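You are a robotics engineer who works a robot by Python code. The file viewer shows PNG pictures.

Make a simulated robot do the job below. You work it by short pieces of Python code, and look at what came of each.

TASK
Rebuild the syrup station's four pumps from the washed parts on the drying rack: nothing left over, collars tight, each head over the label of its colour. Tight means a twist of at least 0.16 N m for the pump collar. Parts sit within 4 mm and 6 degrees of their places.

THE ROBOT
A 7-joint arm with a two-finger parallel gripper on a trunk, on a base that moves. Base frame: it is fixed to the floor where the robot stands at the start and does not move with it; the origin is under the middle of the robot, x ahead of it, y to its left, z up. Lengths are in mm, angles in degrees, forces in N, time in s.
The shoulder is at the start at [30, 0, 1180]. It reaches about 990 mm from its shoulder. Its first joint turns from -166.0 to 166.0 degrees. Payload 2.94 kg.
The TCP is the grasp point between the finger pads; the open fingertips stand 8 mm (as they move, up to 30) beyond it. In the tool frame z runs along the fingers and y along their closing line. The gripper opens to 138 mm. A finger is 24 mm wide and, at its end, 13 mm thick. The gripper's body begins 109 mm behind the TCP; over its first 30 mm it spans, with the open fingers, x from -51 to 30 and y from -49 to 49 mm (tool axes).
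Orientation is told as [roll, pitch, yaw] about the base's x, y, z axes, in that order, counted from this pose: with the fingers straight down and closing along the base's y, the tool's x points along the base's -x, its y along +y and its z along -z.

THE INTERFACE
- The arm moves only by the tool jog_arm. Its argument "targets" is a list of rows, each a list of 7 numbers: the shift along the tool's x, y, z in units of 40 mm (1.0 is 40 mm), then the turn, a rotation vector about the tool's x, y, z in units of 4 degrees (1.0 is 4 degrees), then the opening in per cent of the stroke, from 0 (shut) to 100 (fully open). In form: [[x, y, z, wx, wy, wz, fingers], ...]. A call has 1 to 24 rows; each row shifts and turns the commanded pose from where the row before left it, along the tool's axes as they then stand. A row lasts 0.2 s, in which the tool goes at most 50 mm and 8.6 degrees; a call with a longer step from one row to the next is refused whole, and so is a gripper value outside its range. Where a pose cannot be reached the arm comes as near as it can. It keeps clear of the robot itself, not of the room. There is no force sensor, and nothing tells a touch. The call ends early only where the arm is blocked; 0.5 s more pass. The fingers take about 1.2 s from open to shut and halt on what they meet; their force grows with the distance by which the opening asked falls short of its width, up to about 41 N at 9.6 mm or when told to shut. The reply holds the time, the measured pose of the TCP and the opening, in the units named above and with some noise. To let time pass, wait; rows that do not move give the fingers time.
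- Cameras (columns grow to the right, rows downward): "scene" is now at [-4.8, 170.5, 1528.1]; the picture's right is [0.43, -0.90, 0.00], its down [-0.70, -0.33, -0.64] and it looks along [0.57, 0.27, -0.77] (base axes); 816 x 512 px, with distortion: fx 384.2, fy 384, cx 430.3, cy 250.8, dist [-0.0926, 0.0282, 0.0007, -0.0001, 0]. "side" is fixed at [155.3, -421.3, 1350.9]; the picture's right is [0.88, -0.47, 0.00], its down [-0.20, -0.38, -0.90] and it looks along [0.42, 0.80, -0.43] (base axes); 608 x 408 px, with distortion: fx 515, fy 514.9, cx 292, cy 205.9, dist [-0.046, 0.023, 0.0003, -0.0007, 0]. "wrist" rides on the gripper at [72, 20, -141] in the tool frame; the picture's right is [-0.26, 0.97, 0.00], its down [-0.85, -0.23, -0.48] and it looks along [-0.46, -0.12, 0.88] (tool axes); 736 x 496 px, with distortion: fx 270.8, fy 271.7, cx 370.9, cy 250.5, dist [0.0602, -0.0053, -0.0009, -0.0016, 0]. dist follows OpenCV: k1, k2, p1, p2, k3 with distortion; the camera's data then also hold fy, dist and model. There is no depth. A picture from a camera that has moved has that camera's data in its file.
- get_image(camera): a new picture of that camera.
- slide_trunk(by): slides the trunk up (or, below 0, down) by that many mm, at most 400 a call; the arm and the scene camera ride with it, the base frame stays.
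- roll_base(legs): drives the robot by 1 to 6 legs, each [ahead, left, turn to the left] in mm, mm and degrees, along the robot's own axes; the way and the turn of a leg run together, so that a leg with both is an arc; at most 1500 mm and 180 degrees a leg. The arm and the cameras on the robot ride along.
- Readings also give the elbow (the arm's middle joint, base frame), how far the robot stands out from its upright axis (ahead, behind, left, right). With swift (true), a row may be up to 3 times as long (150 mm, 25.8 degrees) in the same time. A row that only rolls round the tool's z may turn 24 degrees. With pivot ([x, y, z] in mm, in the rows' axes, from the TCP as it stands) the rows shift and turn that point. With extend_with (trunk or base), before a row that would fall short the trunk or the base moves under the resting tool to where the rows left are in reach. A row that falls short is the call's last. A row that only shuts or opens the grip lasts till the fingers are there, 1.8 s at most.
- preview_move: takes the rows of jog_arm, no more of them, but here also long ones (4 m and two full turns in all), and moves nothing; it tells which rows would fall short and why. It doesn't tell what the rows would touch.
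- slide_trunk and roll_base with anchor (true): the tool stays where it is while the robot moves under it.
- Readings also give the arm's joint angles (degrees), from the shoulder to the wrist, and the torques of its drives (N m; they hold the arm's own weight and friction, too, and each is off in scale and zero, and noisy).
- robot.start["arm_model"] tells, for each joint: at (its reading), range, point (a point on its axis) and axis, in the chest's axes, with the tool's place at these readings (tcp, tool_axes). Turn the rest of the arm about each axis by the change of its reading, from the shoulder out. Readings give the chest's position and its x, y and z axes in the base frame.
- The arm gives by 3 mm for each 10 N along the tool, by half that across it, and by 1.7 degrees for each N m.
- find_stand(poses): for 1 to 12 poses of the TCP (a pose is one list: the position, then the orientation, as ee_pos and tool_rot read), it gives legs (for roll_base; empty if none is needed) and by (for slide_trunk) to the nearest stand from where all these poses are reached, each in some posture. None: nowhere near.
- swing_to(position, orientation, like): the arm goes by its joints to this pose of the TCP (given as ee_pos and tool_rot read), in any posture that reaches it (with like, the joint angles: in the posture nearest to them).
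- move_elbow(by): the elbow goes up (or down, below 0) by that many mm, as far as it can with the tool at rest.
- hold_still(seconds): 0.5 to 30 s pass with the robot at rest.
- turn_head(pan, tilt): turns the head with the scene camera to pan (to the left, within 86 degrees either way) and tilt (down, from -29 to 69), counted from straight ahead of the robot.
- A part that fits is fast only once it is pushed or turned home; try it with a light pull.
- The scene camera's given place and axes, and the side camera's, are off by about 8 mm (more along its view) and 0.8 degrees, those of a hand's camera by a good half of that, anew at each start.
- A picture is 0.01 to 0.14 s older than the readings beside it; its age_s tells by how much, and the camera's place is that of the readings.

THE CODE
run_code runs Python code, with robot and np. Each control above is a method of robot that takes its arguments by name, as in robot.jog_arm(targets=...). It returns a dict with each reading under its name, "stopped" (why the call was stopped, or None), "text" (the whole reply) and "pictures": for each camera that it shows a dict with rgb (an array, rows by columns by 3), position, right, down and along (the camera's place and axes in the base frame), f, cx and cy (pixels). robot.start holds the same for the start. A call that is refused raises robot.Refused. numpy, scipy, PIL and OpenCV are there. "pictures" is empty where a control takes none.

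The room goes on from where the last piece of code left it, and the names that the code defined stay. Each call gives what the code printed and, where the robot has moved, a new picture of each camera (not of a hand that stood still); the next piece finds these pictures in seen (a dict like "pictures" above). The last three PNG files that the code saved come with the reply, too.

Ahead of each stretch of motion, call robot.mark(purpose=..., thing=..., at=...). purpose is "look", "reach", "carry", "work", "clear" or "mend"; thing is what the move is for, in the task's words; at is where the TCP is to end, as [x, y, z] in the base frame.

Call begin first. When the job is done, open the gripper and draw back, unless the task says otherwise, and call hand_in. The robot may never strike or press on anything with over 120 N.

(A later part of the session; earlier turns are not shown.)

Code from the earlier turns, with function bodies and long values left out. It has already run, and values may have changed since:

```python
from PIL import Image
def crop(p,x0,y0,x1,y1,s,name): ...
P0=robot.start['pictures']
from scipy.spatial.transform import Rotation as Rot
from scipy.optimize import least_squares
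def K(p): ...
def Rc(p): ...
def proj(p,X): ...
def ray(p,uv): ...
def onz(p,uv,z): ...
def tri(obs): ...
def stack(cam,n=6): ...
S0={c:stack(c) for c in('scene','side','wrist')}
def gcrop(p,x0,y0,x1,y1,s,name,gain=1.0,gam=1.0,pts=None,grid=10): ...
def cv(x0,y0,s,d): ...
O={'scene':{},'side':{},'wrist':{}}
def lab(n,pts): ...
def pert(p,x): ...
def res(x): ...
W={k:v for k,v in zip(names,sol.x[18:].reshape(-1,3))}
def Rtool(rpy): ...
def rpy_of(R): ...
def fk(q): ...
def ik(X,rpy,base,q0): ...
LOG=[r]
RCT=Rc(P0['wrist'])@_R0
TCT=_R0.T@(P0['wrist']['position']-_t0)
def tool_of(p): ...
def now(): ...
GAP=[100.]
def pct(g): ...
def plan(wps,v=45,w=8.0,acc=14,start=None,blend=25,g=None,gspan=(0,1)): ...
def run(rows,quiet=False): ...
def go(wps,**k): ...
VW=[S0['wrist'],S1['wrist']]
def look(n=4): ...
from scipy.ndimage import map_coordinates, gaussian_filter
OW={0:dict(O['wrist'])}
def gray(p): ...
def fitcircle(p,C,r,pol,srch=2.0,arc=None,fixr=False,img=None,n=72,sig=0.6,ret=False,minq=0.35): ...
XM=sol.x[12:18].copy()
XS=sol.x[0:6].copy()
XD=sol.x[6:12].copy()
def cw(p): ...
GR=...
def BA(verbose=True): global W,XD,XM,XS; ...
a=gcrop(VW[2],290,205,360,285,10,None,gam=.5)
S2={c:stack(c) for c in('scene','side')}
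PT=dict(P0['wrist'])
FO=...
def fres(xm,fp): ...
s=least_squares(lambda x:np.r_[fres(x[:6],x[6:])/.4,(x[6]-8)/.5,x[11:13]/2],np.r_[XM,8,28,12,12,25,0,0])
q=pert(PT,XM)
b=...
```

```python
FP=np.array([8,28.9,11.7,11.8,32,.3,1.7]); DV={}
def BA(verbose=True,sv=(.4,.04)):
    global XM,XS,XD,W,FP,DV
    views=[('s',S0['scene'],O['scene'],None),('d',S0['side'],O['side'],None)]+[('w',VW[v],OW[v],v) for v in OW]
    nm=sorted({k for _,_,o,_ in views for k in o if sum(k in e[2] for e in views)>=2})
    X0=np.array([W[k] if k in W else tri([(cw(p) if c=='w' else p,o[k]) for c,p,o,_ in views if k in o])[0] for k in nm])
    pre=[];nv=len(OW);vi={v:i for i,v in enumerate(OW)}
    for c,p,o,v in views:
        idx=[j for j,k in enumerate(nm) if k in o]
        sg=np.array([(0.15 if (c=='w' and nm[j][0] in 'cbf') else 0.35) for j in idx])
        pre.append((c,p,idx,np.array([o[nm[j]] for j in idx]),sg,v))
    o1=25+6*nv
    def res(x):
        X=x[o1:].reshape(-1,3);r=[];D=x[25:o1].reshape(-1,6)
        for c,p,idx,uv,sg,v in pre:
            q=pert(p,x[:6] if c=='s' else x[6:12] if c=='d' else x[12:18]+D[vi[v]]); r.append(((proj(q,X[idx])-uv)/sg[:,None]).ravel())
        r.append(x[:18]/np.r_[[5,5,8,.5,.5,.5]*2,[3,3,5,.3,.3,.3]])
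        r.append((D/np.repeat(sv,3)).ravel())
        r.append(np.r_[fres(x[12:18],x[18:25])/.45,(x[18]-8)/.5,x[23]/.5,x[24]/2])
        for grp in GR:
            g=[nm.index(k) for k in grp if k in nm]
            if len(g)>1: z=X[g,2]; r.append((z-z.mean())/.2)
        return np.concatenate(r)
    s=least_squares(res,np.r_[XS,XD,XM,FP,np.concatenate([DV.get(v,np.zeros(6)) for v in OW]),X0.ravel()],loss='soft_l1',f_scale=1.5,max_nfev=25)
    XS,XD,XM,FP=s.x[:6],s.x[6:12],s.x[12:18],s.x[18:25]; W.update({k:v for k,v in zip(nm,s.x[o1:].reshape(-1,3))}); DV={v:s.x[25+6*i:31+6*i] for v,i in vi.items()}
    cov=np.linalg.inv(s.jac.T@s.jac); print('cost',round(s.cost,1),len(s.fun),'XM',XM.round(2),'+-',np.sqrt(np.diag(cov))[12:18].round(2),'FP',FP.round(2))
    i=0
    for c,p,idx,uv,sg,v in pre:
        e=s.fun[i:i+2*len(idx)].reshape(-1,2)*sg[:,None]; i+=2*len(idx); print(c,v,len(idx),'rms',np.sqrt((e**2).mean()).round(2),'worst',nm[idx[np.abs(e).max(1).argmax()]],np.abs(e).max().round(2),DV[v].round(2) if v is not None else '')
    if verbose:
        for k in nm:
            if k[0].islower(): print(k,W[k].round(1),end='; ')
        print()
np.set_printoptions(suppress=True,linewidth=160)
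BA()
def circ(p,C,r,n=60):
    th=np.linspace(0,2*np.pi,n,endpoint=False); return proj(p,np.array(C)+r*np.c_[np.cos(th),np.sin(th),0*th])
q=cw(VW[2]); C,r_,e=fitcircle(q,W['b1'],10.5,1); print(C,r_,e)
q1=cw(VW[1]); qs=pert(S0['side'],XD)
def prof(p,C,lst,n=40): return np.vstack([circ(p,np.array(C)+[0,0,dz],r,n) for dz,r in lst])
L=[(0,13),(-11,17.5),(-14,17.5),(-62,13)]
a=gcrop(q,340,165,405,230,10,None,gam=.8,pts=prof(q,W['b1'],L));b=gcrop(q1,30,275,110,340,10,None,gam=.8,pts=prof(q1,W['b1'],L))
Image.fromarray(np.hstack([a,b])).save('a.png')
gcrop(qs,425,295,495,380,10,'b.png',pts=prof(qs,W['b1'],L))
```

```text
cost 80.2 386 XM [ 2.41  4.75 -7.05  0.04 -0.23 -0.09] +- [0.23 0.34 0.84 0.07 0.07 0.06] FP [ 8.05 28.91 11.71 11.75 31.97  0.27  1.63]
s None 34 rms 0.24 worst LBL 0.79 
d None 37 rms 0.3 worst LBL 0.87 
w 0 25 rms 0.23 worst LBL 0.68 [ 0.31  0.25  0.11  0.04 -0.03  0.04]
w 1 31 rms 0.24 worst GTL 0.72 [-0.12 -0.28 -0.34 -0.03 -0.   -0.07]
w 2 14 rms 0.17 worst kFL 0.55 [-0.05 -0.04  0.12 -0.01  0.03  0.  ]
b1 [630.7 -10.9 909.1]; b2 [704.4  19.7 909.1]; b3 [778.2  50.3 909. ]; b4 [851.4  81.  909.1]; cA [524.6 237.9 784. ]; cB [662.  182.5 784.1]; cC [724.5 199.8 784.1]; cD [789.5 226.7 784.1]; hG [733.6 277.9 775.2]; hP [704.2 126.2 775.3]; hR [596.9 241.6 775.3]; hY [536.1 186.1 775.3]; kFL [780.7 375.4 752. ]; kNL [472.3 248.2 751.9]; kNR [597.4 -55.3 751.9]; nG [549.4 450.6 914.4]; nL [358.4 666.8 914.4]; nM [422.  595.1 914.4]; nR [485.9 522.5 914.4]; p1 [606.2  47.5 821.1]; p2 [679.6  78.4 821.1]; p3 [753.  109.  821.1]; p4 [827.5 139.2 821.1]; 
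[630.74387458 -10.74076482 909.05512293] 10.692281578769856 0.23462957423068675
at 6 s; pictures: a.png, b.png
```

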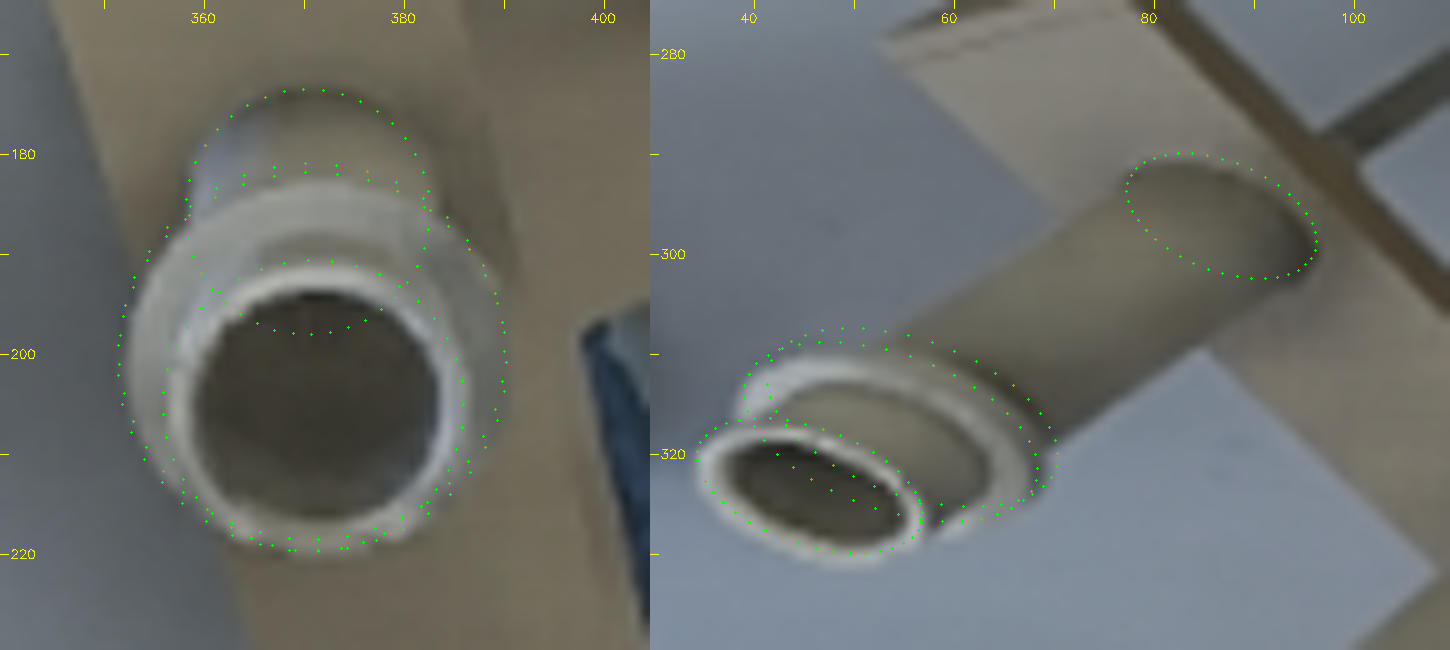

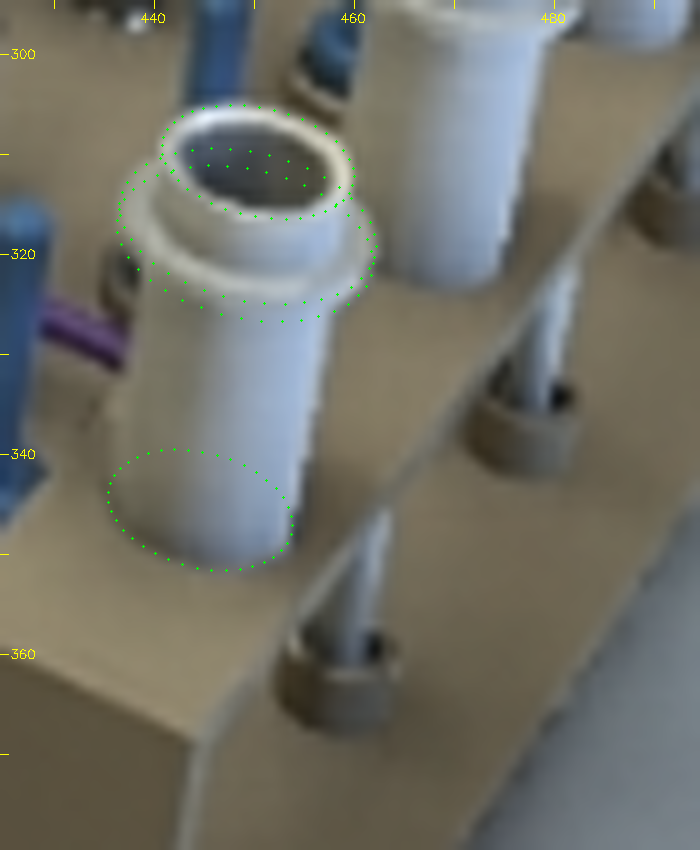

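```python
robot.mark(purpose='reach',thing='pump body',at=[631,-11,931])
r=go([([630.7,-10.8,955],22.4),([630.7,-10.8,931],22.4)],g=pct(38),v=25,acc=8)
p=look(); q=cw(p)
C,r_,e=fitcircle(q,W['b1'],10.6,1); print(C,r_,e)
X,R=tool_of(p); print('in tool',R.T@(C-X))
gcrop(p,300,170,450,320,6,'a.png',gam=.8,pts=prof(q,W['b1'],[(0,13),(-10,17)]))
gcrop(stack('side'),415,270,495,360,9,'b.png')
```

```text
t 7.8 cam-tcp [630.85  -7.32 930.7 ] [-0.38  0.35 22.36] read [631.5, -7.9, 930.8] [-0.5, 0.4, 22.4] gap 38.2 
   q [11.7, 31.9, -20.9, 115.6, 18.0, 35.7, -45.0] tau [-1.2, -13.99, -1.14, -3.92, 0.0, 0.19, -0.07] chest [170.9, 37.6, 1178.4]
view 3
[630.26638659  -9.08564913 909.05512293] 10.538297161851238 0.29650832213325934
in tool [ 1.07651372 -1.26471572 21.66071166]
at 8 s; pictures: scene, wrist, side, a.png, b.png
```

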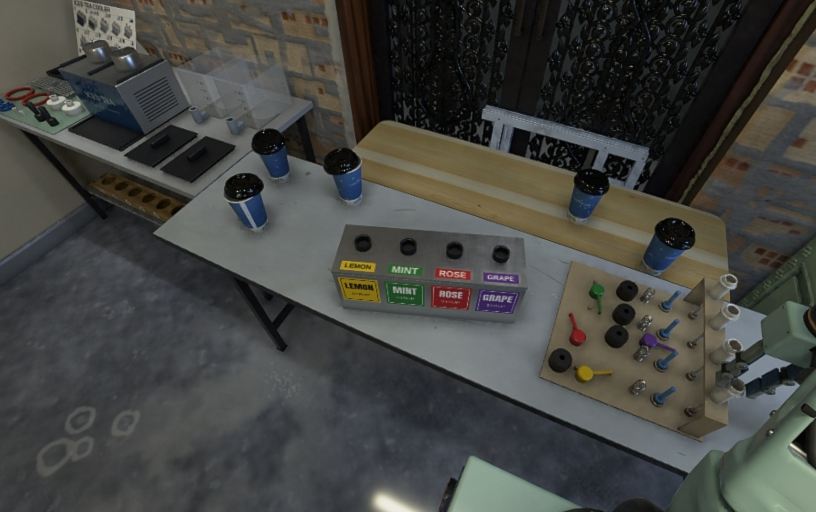

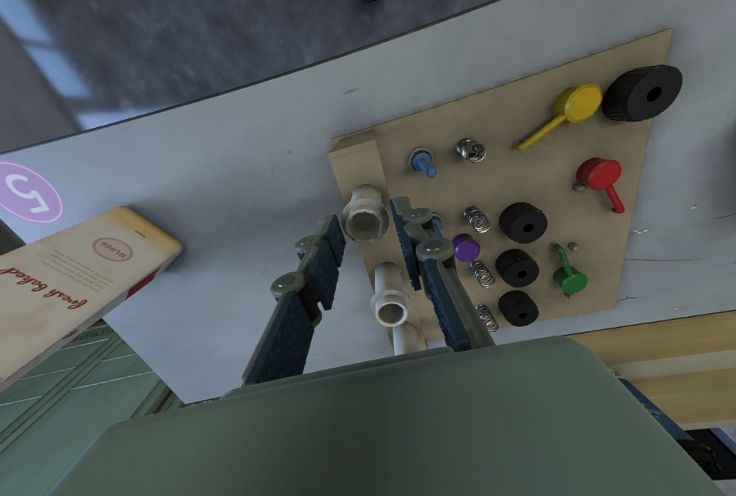

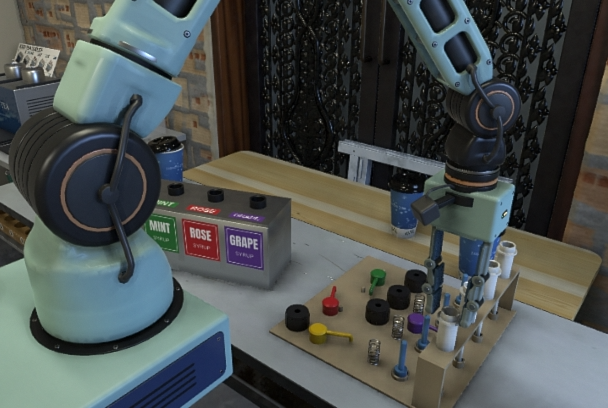

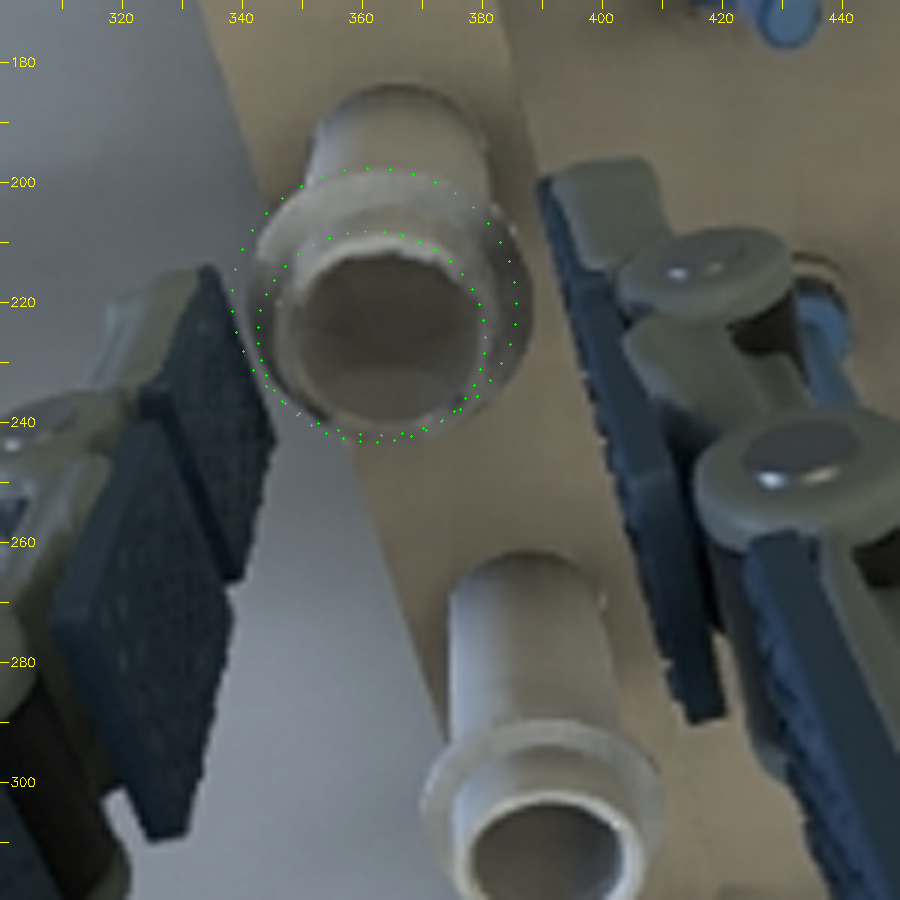

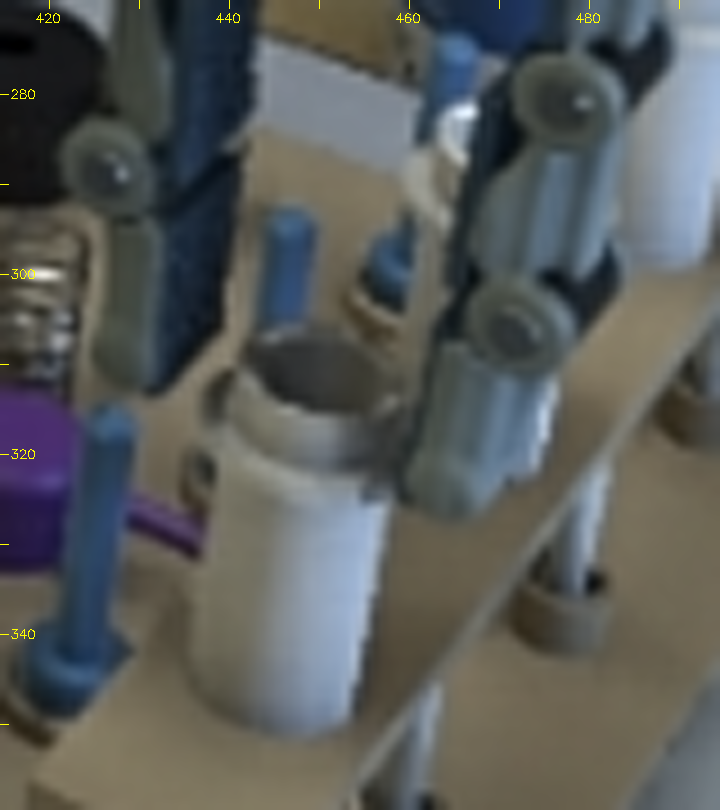

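```python
def autoobs(v,keys,show=True):
    q=pert(VW[v],XM); o={}
    for k in keys:
        try:
            C,r_,e=fitcircle(q,W[k],5.5 if k[0]=='c' else 10.5,1,srch=3)
            o[k]=proj(q,C)[0]
            if show: print(v,k,(C-W[k]).round(2),round(r_,2),round(e,2),(o[k]-proj(q,W[k])[0]).round(2))
        except Exception as ex: print(k,ex)
    return o
o3=autoobs(3,['cA','cB','cC','cD','b1','b2'])
p=stack('wrist'); print(tool_of(p)[0],rpy_of(tool_of(p)[1]))
gcrop(VW[3],480,20,700,330,4,'a.png',gam=.6,pts=proj(cw(VW[3]),[W[k] for k in ('cA','cB','cC','cD','hY','hR','hG','kNL','kFL')]))
```

```text
3 cA [0.13 1.49 0.  ] 5.64 0.07 [1.56 0.34]
3 cB [0.07 1.43 0.  ] 5.52 0.1 [1.19 0.19]
3 cC [0.05 1.26 0.  ] 5.47 0.12 [0.96 0.14]
3 cD [0.17 1.05 0.  ] 5.42 0.18 [0.7  0.18]
3 b1 [-0.48  1.8   0.  ] 10.54 0.3 [ 2.69 -0.34]
3 b2 [-0.33  1.38  0.  ] 10.36 0.13 [ 1.73 -0.14]
[630.8472394   -7.32202733 930.69991596] [-0.38473214  0.34800931 22.35587983]
at 8 s; pictures: a.png
```

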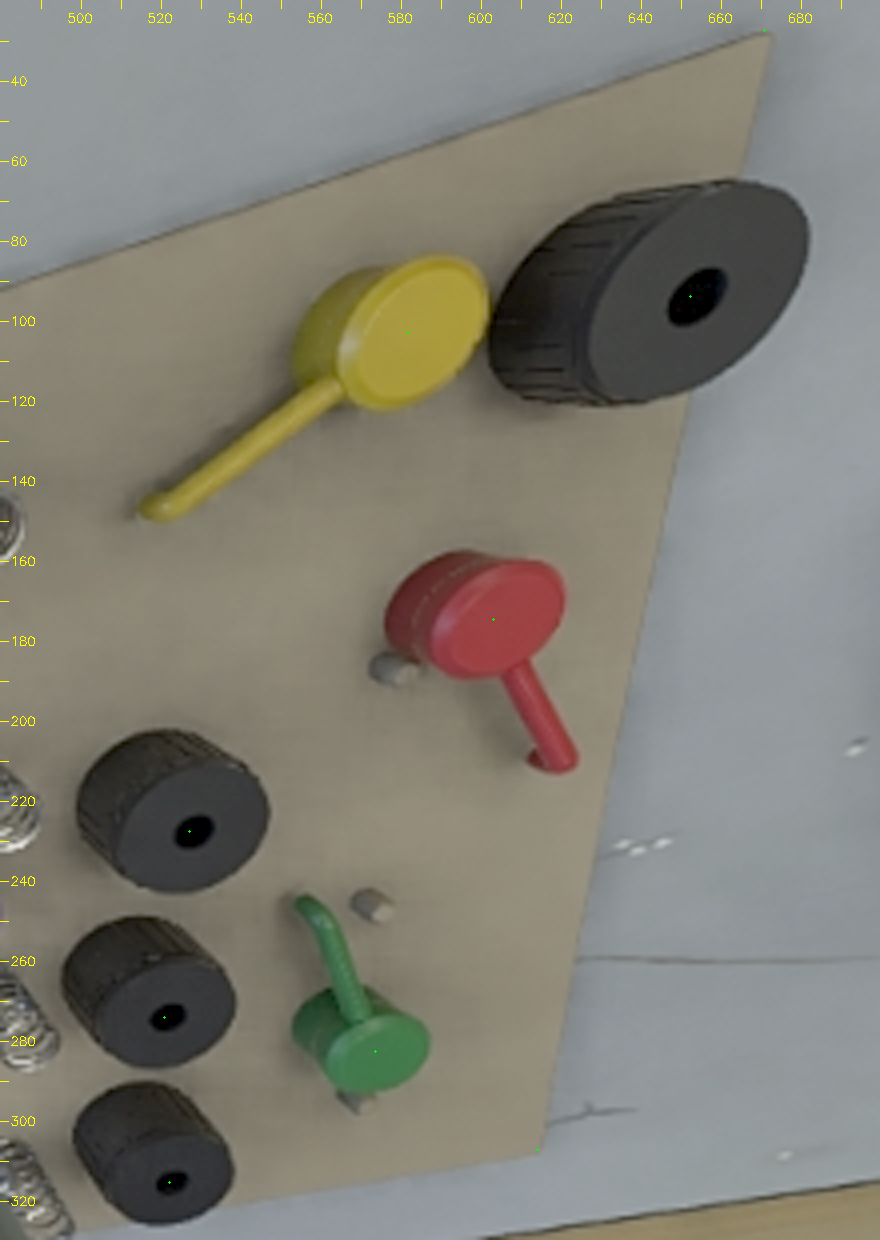

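```python
CMD=list(now())
def run(rows,quiet=False):
    for i in range(0,len(rows),24):
        ch=rows[i:i+24]
        r=robot.jog_arm(targets=ch); LOG.append({k:v for k,v in r.items() if k!='pictures'}); GAP[0]=ch[-1][6]
        for w in ch:
            CMD[0]=CMD[0]+CMD[1]@np.array(w[:3])*40; CMD[1]=CMD[1]@Rot.from_rotvec(np.radians(np.array(w[3:6])*4)).as_matrix()
        if r['stopped']: print('STOPPED',r['stopped'],r['text']); break
    X,R=now(); LOG[-1]['X']=X; LOG[-1]['R']=R; LOG[-1]['cmd']=(CMD[0].copy(),CMD[1].copy())
    if not quiet: print('t',r['t'],'tcp',X.round(2),rpy_of(R).round(2),'-cmd',(X-CMD[0]).round(2),np.degrees(Rot.from_matrix(R@CMD[1].T).as_rotvec()).round(2),'gap',r['finger_gap'],'\n   q',r['joint angles'],'tau',r['joint torques'])
    return r
def go(wps,quiet=False,extra=[],**k): return run(plan(wps,start=tuple(CMD),**k)+extra,quiet)
def grip(g): return [[0,0,0,0,0,0,float(g)]]
robot.mark(purpose='reach',thing='pump body',at=[631,-9,931])
r=go([([630.5,-9.1,930.7],22.4)],g=pct(31),extra=grip(0))
p=look(); q=cw(p)
o4=autoobs(4,['cA','cB','cC','cD','b1','b2'])
gcrop(p,300,170,450,320,6,'a.png',gam=.8)
```

```text
t 8.5 tcp [630.43 -10.22 931.34] [-0.12 -0.15 22.39] -cmd [-0.07 -1.12  0.64] [-0.06 -0.19 -0.01] gap 24.7 
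   q [12.4, 31.5, -20.6, 115.9, 18.4, 35.5, -45.8] tau [-0.84, -12.45, -1.29, -3.6, -0.03, 0.15, -0.13]
view 4
4 cA [-0.11 -0.61  0.  ] 5.66 0.05 [-0.59 -0.22]
4 cB [-0.43 -0.46  0.  ] 5.59 0.12 [-0.23 -0.38]
4 cC [-0.56 -0.68  0.  ] 5.63 0.1 [-0.35 -0.42]
4 cD [-0.94 -0.92  0.  ] 5.52 0.12 [-0.39 -0.59]
4 b1 [-0.81  1.39  0.  ] 10.75 0.37 [ 2.14 -0.84]
4 b2 [-1.11 -0.18  0.  ] 10.34 0.25 [ 0.   -1.06]
at 9 s; pictures: scene, wrist, side, a.png
```

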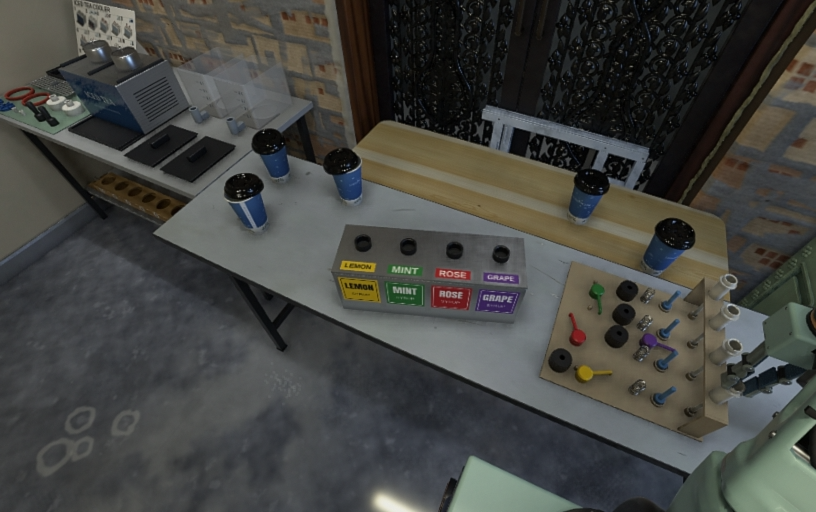

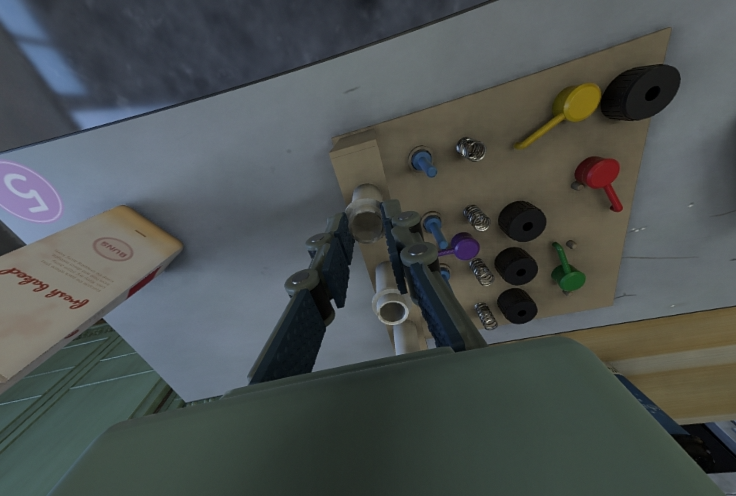

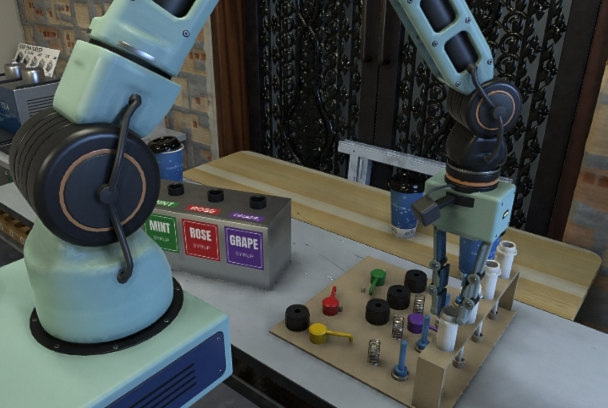

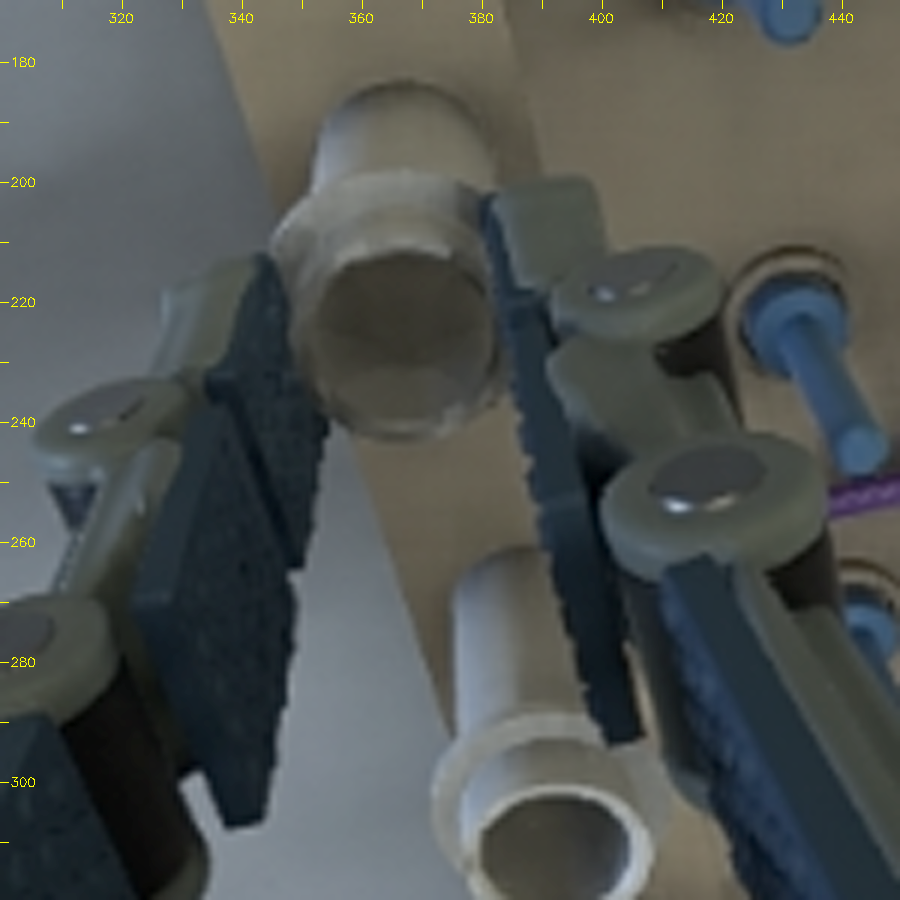

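```python
for o in (o3,o4): o.pop('b1')
def pnp(p,o,sig=(3,1.),x0=None,px=.12):
    ks=list(o);X=np.array([W[k] for k in ks]);uv=np.array([o[k] for k in ks])
    s=least_squares(lambda x:np.r_[((proj(pert(p,XM+x),X)-uv)/px).ravel(),x/np.repeat(sig,3)],np.zeros(6))
    q=pert(p,XM+s.x); return q,s
def truetool(q):
    pt=pert(PT,XM); R=Rc(q).T@Rc(pt); return q['position']-R@pt['position'],R
o2={k:OW[2][k] for k in o3}
for v,o in((2,o2),(3,o3),(4,o4)):
    q,s=pnp(VW[v],o); X,R=truetool(q); X1,R1=tool_of(VW[v])
    print(v,'true',X.round(2),rpy_of(R).round(2),'reading',X1.round(2),rpy_of(R1).round(2),'res',(s.fun[:-6]*.12).round(2))
for l in LOG[1:]:
    Xc,Rf=fk(l['joint angles']); Rb=np.array(l['chest axes']).T
    print(l['t'],'fk',(Rb@Xc+l['chest position']).round(1),rpy_of(Rb@Rf).round(2),l['ee_pos'],l['tool_rot'],l['chest position'],l['robot x, y, heading'])
```

```text
2 true [628.07 -15.16 983.78] [ 0.31 -0.12 22.38] reading [628.01 -15.01 983.98] [ 0.32 -0.15 22.39] res [ 0.01  0.02 -0.02 -0.04  0.01 -0.01  0.01  0.02 -0.    0.01]
3 true [631.41  -8.85 930.56] [-0.32  0.38 22.49] reading [630.85  -7.32 930.7 ] [-0.38  0.35 22.36] res [ 0.02  0.02 -0.05 -0.06 -0.03  0.01  0.05  0.01  0.    0.01]
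4 true [630.92 -10.29 932.07] [-0.1  -0.15 22.46] reading [630.43 -10.22 931.34] [-0.12 -0.15 22.39] res [ 0.02  0.05 -0.05 -0.09  0.03 -0.08  0.02  0.07 -0.01  0.02]
6.5 fk [627.2 -15.  983.4] [ 0.28 -0.1  22.38] [627.4, -14.8, 984.8] [0.3, 0.0, 22.3] [170.9, 37.7, 1178.4] [173.0, 34.9, 22.0]
7.8 fk [630.   -8.7 929.9] [-0.35  0.35 22.32] [631.5, -7.9, 930.8] [-0.5, 0.4, 22.4] [170.9, 37.6, 1178.4] [173.0, 34.8, 22.0]
8.5 fk [629.6 -10.2 931.3] [-0.11 -0.13 22.29] [630.5, -9.9, 932.1] [-0.1, -0.1, 22.3] [170.8, 37.7, 1178.4] [173.0, 34.9, 22.0]
at 9 s; pictures: none, as the robot has not moved
```

```python
OW[3]=o3;OW[4]=o4
robot.mark(purpose='carry',thing='pump body to the lemon neck',at=[358,667,1107])
x,y=CMD[0][:2]
r=go([([x,y,1085],22.4),([600,70,1128],24),([358.4,666.8,1128],41.4),([358.4,666.8,1108],41.4)],v=46,acc=10,blend=30)
p=look(); q=cw(p)
gcrop(p,230,120,530,330,4,'a.png',gam=.7)
gcrop(stack('scene'),320,130,440,290,6,'b.png',gam=.7)
```

```text
t 13.8 tcp [ 357.29  665.53 1110.15] [ 0.18 -0.17 41.21] -cmd [-1.11 -1.27  2.15] [ 0.25 -0.01 -0.19] gap 24.7 
   q [-51.3, 46.3, 5.7, 52.8, -4.1, 80.9, 36.6] tau [-0.87, -20.15, 0.77, -6.79, -0.05, 0.12, -0.09]
view 5
at 14 s; pictures: scene, wrist, side, a.png, b.png
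```

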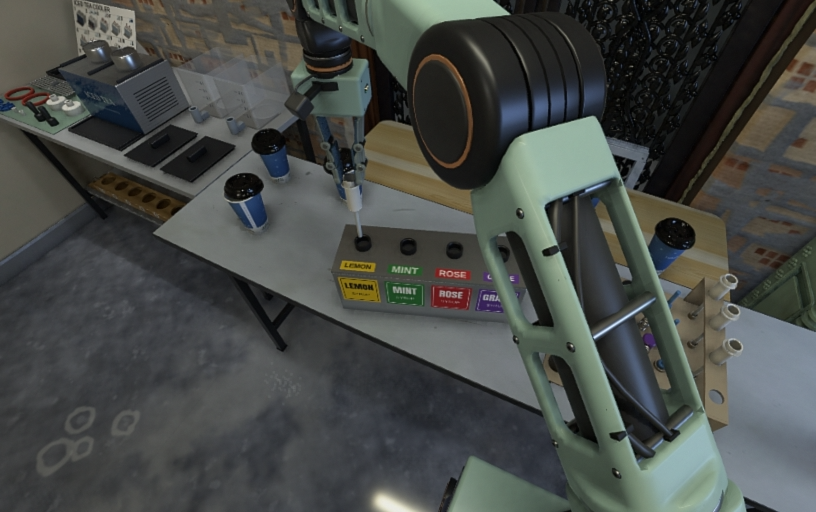

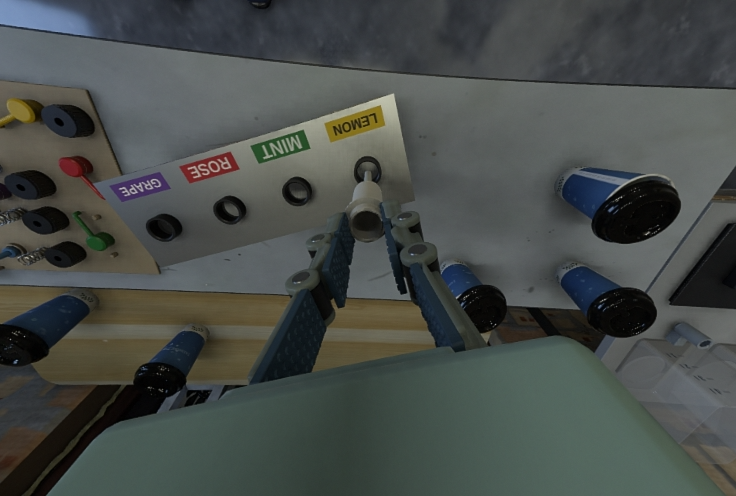

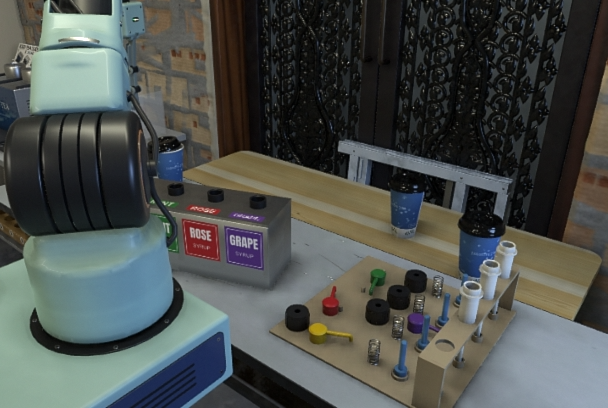

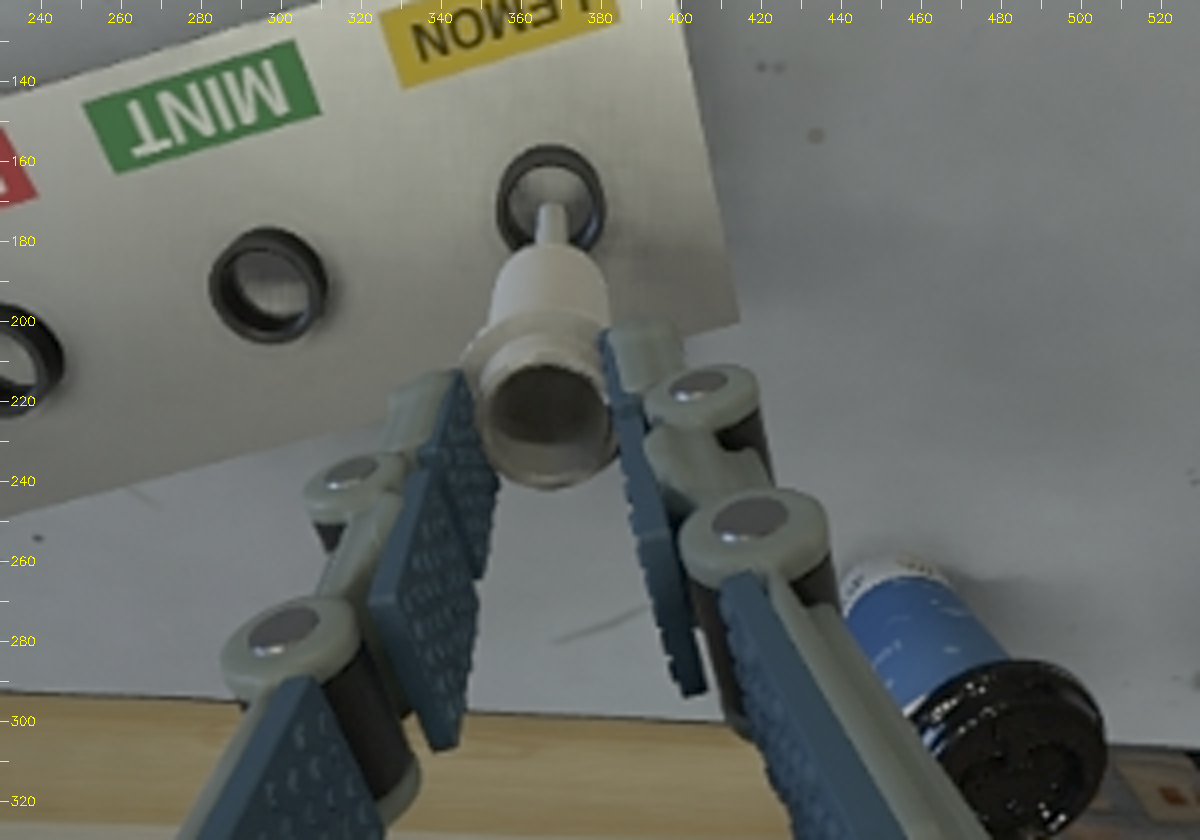

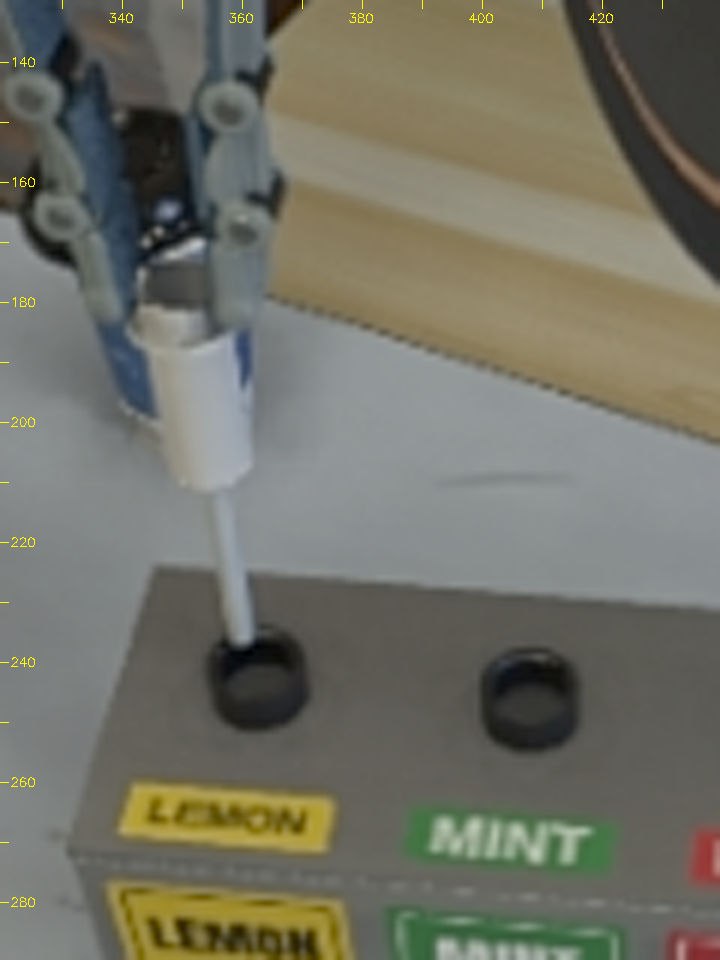

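```python
q=cw(VW[5])
m=cv(230,120,4,dict(a=(82,103),b=(296,39),c=(323,114),d=(116,174)))
Q=np.array([onz(q,m[k],899) for k in 'abcd']);print(Q.round(1),np.linalg.norm(Q-np.roll(Q,1,0),axis=1))
for n in 'LMRG':
    for i in range(4): W[f'f{n}{i}']=Q[i]-W['nM']*[1,1,0]+W['n'+n]*[1,1,0]
def fitquad(p,Q,srch=3.5):
    im=p['rgb'].astype(float); g=gaussian_filter(im,(0.6,0.6,0)); Q=np.array(Q,float); z=Q[:,2].mean(); err=0
    for it in range(2):
        Ls=[];c=proj(p,Q.mean(0))[0];es=[]
        for i in range(4):
            A,B=Q[i],Q[(i+1)%4]; f=np.linspace(.15,.85,24)[:,None]; a=proj(p,A+f*(B-A)); t=proj(p,A+(f+.01)*(B-A))-a
            nn=np.c_[t[:,1],-t[:,0]];nn/=np.linalg.norm(nn,axis=1)[:,None];nn*=np.sign(((a-c)*nn).sum(1))[:,None]
            s=np.arange(-srch,srch+.01,.1);P=a[:,None]+s[None,:,None]*nn[:,None]
            F=lambda P: np.stack([map_coordinates(g[...,k],[P[...,1],P[...,0]],order=3,mode='nearest') for k in range(3)],-1)
            sat=lambda I: np.linalg.norm(I-I.mean(-1,keepdims=True),axis=-1)
            if it==0: D=sat(F(P-.5*nn[:,None]))-sat(F(P+.5*nn[:,None]))
            else: D=np.linalg.norm(F(P-.4*nn[:,None])-F(P+.4*nn[:,None]),axis=-1)
            k=D.argmax(1);E=P[np.arange(len(k)),k]
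            if a.min()<4 or a[:,0].max()>im.shape[1]-5 or a[:,1].max()>im.shape[0]-5 or np.median(D.max(1))<3: return None,9
            Z=np.array([onz(p,e,z)[:2] for e in E]);u=(B-A)[:2]/np.linalg.norm((B-A)[:2]);nv=np.array([-u[1],u[0]])
            tt=(Z-A[:2])@u;dd=(Z-A[:2])@nv
            so=least_squares(lambda x:np.r_[x[0]+x[1]*(tt-tt.mean())-dd,x[1]*(20 if i%2 else 5)],[np.median(dd),0],loss='soft_l1',f_scale=.15)
            es.append(np.sqrt(np.mean(so.fun**2)))
            P0_=A[:2]+u*tt.mean()+nv*so.x[0];d=u+nv*so.x[1];n2=np.array([-d[1],d[0]]);Ls.append((n2,n2@P0_))
        for i in range(4):
            Q[i,:2]=np.linalg.solve([Ls[i-1][0],Ls[i][0]],[Ls[i-1][1],Ls[i][1]])
        srch=1.2
    return Q,max(es)
def labobs(v,which='LMRG',show=True):
    q=cw(VW[v]);o={}
    for n in which:
        Q0=np.array([W[f'f{n}{i}'] for i in range(4)]);Q,e=fitquad(q,Q0)
        if Q is None or e>.45:
            if show: print(v,n,'skip',round(e,2))
            continue
        if show: print(v,n,(Q-Q0).mean(0)[:2].round(2),np.linalg.norm(Q-np.roll(Q,1,0),axis=1).round(1),round(e,2))
        for i,uv in enumerate(proj(q,Q)): o[f'f{n}{i}']=uv
    return o
OW[5]=labobs(5); OW[5].update(autoobs(5,['cA','cB','cC','cD']))
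OW[1].update(labobs(1,'LRG')); OW[0].update(labobs(0,'MG'))
gcrop(VW[5],100,90,420,260,4,'a.png',gam=.7,pts=list(OW[5].values()))
GR.append([f'f{n}{i}' for n in 'LMRG' for i in range(4)])
BA(sv=(.6,.03))
print({k:W[k].round(1).tolist() for k in W if k[0]=='f' and k[2]=='0'})
```

```text
[[397.3 525.5 899. ]
 [351.1 577.8 899. ]
 [367.3 592.  899. ]
 [413.3 539.8 899. ]] [21.46679053 69.80588157 21.55763511 69.56535499]
5 L [-0.09 -0.48] [21.7 70.  21.7 69.6] 0.11
5 M [ 0.18 -0.39] [21.8 69.6 21.7 69.9] 0.11
5 R [0.01 0.51] [21.9 69.8 21.7 69.7] 0.13
5 G [0.33 0.54] [21.8 70.  21.8 69.8] 0.11
5 cA [ 1.96 -0.13  0.  ] 5.52 0.1 [-0.03  1.27]
5 cB [ 2.24 -0.05  0.  ] 5.46 0.15 [0.1  1.21]
5 cC [2.42 0.02 0.  ] 5.57 0.13 [0.11 1.16]
5 cD [2.27 0.18 0.  ] 5.42 0.18 [0.15 0.98]
1 L [-0.23 -0.84] [22.1 69.8 22.1 69.8] 0.08
1 R [-0.68  0.41] [21.4 69.6 21.5 69.4] 0.11
1 G [-0.55  0.58] [21.7 69.6 21.6 69.7] 0.11
0 M skip 0.55
0 G [-1.79 -0.67] [21.4 69.6 21.5 69.6] 0.08
cost 92.4 500 XM [ 2.28  4.58 -7.13  0.1  -0.26 -0.15] +- [0.18 0.32 0.84 0.05 0.05 0.05] FP [ 8.04 28.95 11.72 11.75 31.97  0.29  1.67]
s None 34 rms 0.25 worst LBL 0.81 
d None 37 rms 0.3 worst LBL 0.9 
w 0 29 rms 0.21 worst LBL 0.61 [ 0.88  0.18  0.2   0.03 -0.02  0.07]
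w 1 43 rms 0.21 worst GTL 0.75 [-0.2  -0.36 -0.34 -0.01 -0.02 -0.03]
w 2 14 rms 0.19 worst kFL 0.68 [ 0.18 -0.1   0.38 -0.01  0.02 -0.01]
w 3 5 rms 0.05 worst cD 0.09 [-1.04 -0.04 -0.01 -0.    0.    0.02]
w 4 5 rms 0.03 worst cD 0.05 [ 0.28  0.61 -0.38  0.01 -0.01  0.  ]
w 5 16 rms 0.05 worst fL3 0.14 [ 0.02 -0.42 -0.03 -0.01  0.02 -0.06]
b1 [630.8 -10.5 909. ]; b2 [704.3  20.  909.1]; b3 [778.3  50.6 909.1]; b4 [851.9  81.4 909.1]; cA [524.9 238.5 784.2]; cB [662.3 183.1 784.2]; cC [724.9 200.3 784.2]; cD [790.  227.1 784.2]; fG0 [524.  381.5 898.9]; fG1 [477.8 433.8 898.8]; fG2 [494.1 448.2 898.8]; fG3 [540.3 396.  898.7]; fL0 [333.3 596.8 898.8]; fL1 [286.8 649.2 898.8]; fL2 [303.3 663.5 899. ]; fL3 [349.6 611.3 898.9]; fR0 [460.3 453.4 898.9]; fR1 [414.2 505.6 898.9]; fR2 [430.5 519.9 898.8]; fR3 [476.6 467.9 898.8]; hG [734.  278.4 775.4]; hP [704.5 126.7 775.5]; hR [597.3 242.2 775.5]; hY [536.4 186.6 775.5]; kFL [781.3 376.  752.2]; kNL [472.7 248.7 752.1]; kNR [597.6 -54.6 752.1]; nG [549.3 450.9 914.9]; nL [358.5 666.9 915. ]; nM [422.  595.2 915. ]; nR [485.9 522.6 914.9]; p1 [606.4  48.  821.2]; p2 [679.8  78.8 821.1]; p3 [753.4 109.5 821.2]; p4 [828.  139.6 821.1]; 
{'fL0': [333.3, 596.8, 898.8], 'fM0': [397.3, 525.5, 899.0], 'fR0': [460.3, 453.4, 898.9], 'fG0': [524.0, 381.5, 898.9]}
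at 14 s; pictures: a.png
```

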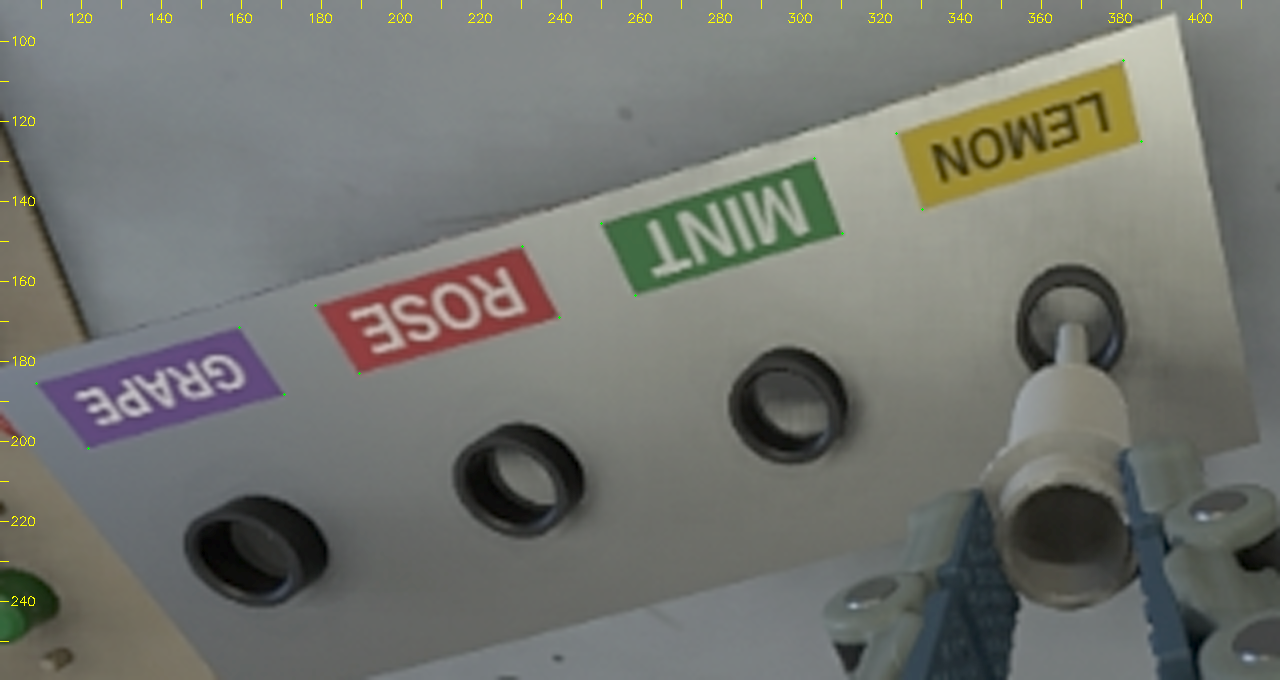

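```python
def cwv(v): return pert(VW[v],XM+DV.get(v,np.zeros(6)))
def edgefit(p,model,x0,prior=None,srch=2.0,img=None,its=3,sig=.6,thr=1.0):
    """model(x)-> list of (points Nx3 along a curve, inside reference point, polarity). Fit x by normal search."""
    g=gaussian_filter(gray(p) if img is None else img,sig); x=np.array(x0,float)
    f=lambda Q: map_coordinates(g,[Q[...,1],Q[...,0]],order=3,mode='nearest')
    for it in range(its):
        Es=[];Ns=[];oks=[]
        for P,ref,pol in model(x):
            a=proj(p,P);t=np.gradient(a,axis=0);nn=np.c_[t[:,1],-t[:,0]];nn/=np.linalg.norm(nn,axis=1)[:,None]
            nn*=np.sign(((a-proj(p,ref))*nn).sum(1))[:,None]
            s=np.arange(-srch,srch+.01,.1);Q=a[:,None]+s[None,:,None]*nn[:,None]
            D=f(Q+.4*nn[:,None])-f(Q-.4*nn[:,None]);D=np.abs(D) if pol==0 else D*pol
            k=D.argmax(1);m=D.max(1);oks.append((k>0)&(k<len(s)-1)&(m>thr)&(m>.3*np.median(m)));Es.append(Q[np.arange(len(k)),k]);Ns.append(nn)
        E=np.vstack(Es);N=np.vstack(Ns);ok=np.concatenate(oks)
        def res(y):
            a=proj(p,np.vstack([m[0] for m in model(y)]));r=(((a-E)*N).sum(1))[ok]
            return r if prior is None else np.r_[r,(y-x0)/prior*.3]
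        so=least_squares(res,x,loss='soft_l1',f_scale=.25);x=so.x;srch=max(1.2,srch*.7)
    return x,float(np.sqrt(np.mean(so.fun**2))),E[ok]
def arc(C,r,az,a0,a1,n=None):
    th=az+np.radians(np.linspace(a0,a1,n or max(5,int((a1-a0)/6)))); return np.array(C,float)+r*np.c_[np.cos(th),np.sin(th),0*th]
def azto(p,C): d=np.array(p['position'])-C; return np.arctan2(d[1],d[0])
ZT=898.85
def neckmodel(p,C0,parts='abcd'):
    az=azto(p,C0)
    def m(x):
        T=np.array([x[0],x[1],x[2]]);B=np.array([x[0],x[1],ZT]);o=[]
        if 'a' in parts:o.append((arc(T,x[3],az,100,260),T,1))
        if 'b' in parts:o.append((arc(B,x[3],az,-80,80),B,1))
        if 'c' in parts:o.append((arc(T,x[4],az,-60,60),T,-1))
        if 'd' in parts:o.append((arc(B,x[4],az,120,240),B,-1))
        return o
    return m
E=[]
for v,n in((5,'M'),(5,'R'),(5,'G'),(1,'L'),(1,'R'),(1,'G'),(0,'M'),(0,'G')):
    q=cwv(v);x,e,pts=edgefit(q,neckmodel(q,W['n'+n]),np.r_[W['n'+n],17,14],prior=np.array([5,5,3,3,3]));print(v,n,x.round(2),round(e,2),len(pts))
    if v==5:E.append(pts)
# held body in the tool frame
def inhand(p):
    q=pert(PT,XM);q['rgb']=p['rgb'];return q
q=inhand(VW[5])
def bodymodel(x):
    ax=np.array([x[3],x[4],1]);T=np.array(x[:3]);az=azto(q,T)
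    return [(arc(T,10.65,az,-60,60),T,1),(arc(T,13,az,140,220),T,0),(arc(T+ax*x[5],13,az,-70,-20),T+ax*x[5],-1),(arc(T+ax*x[5],13,az,20,70),T+ax*x[5],-1)]
x,e,pts=edgefit(q,bodymodel,np.array([0.5,0,22,0,0,62]),prior=np.array([3,3,.5,.05,.05,.5]));print('body',x.round(3),e)
tip=proj(q,[[x[0]+x[3]*156,x[1]+x[4]*156,178]]);print(tip)
gcrop(VW[5],270,145,400,250,10,'a.png',gam=.7,pts=np.vstack(E+[pts,tip]))
```

```text
5 M [421.64 595.2  918.55  16.7   13.25] 0.3 90
5 R [486.46 523.17 914.71  17.34  14.03] 0.18 69
5 G [550.09 451.43 914.76  17.22  13.2 ] 0.1 71
1 L [359.38 666.41 914.63  17.43  13.41] 0.23 73
1 R [486.51 523.08 914.63  17.31  13.17] 0.14 77
1 G [549.89 451.34 915.2   17.21  13.16] 0.1 74
0 M [422.97 594.8  914.72  17.4   13.38] 0.1 71
0 G [548.9  450.75 916.08  16.83  16.96] 0.56 84
body [ 1.03   0.146 22.223  0.029  0.012 62.118] 0.23392886049523742
[[367.96848184 168.71087722]]
at 14 s; pictures: a.png
```

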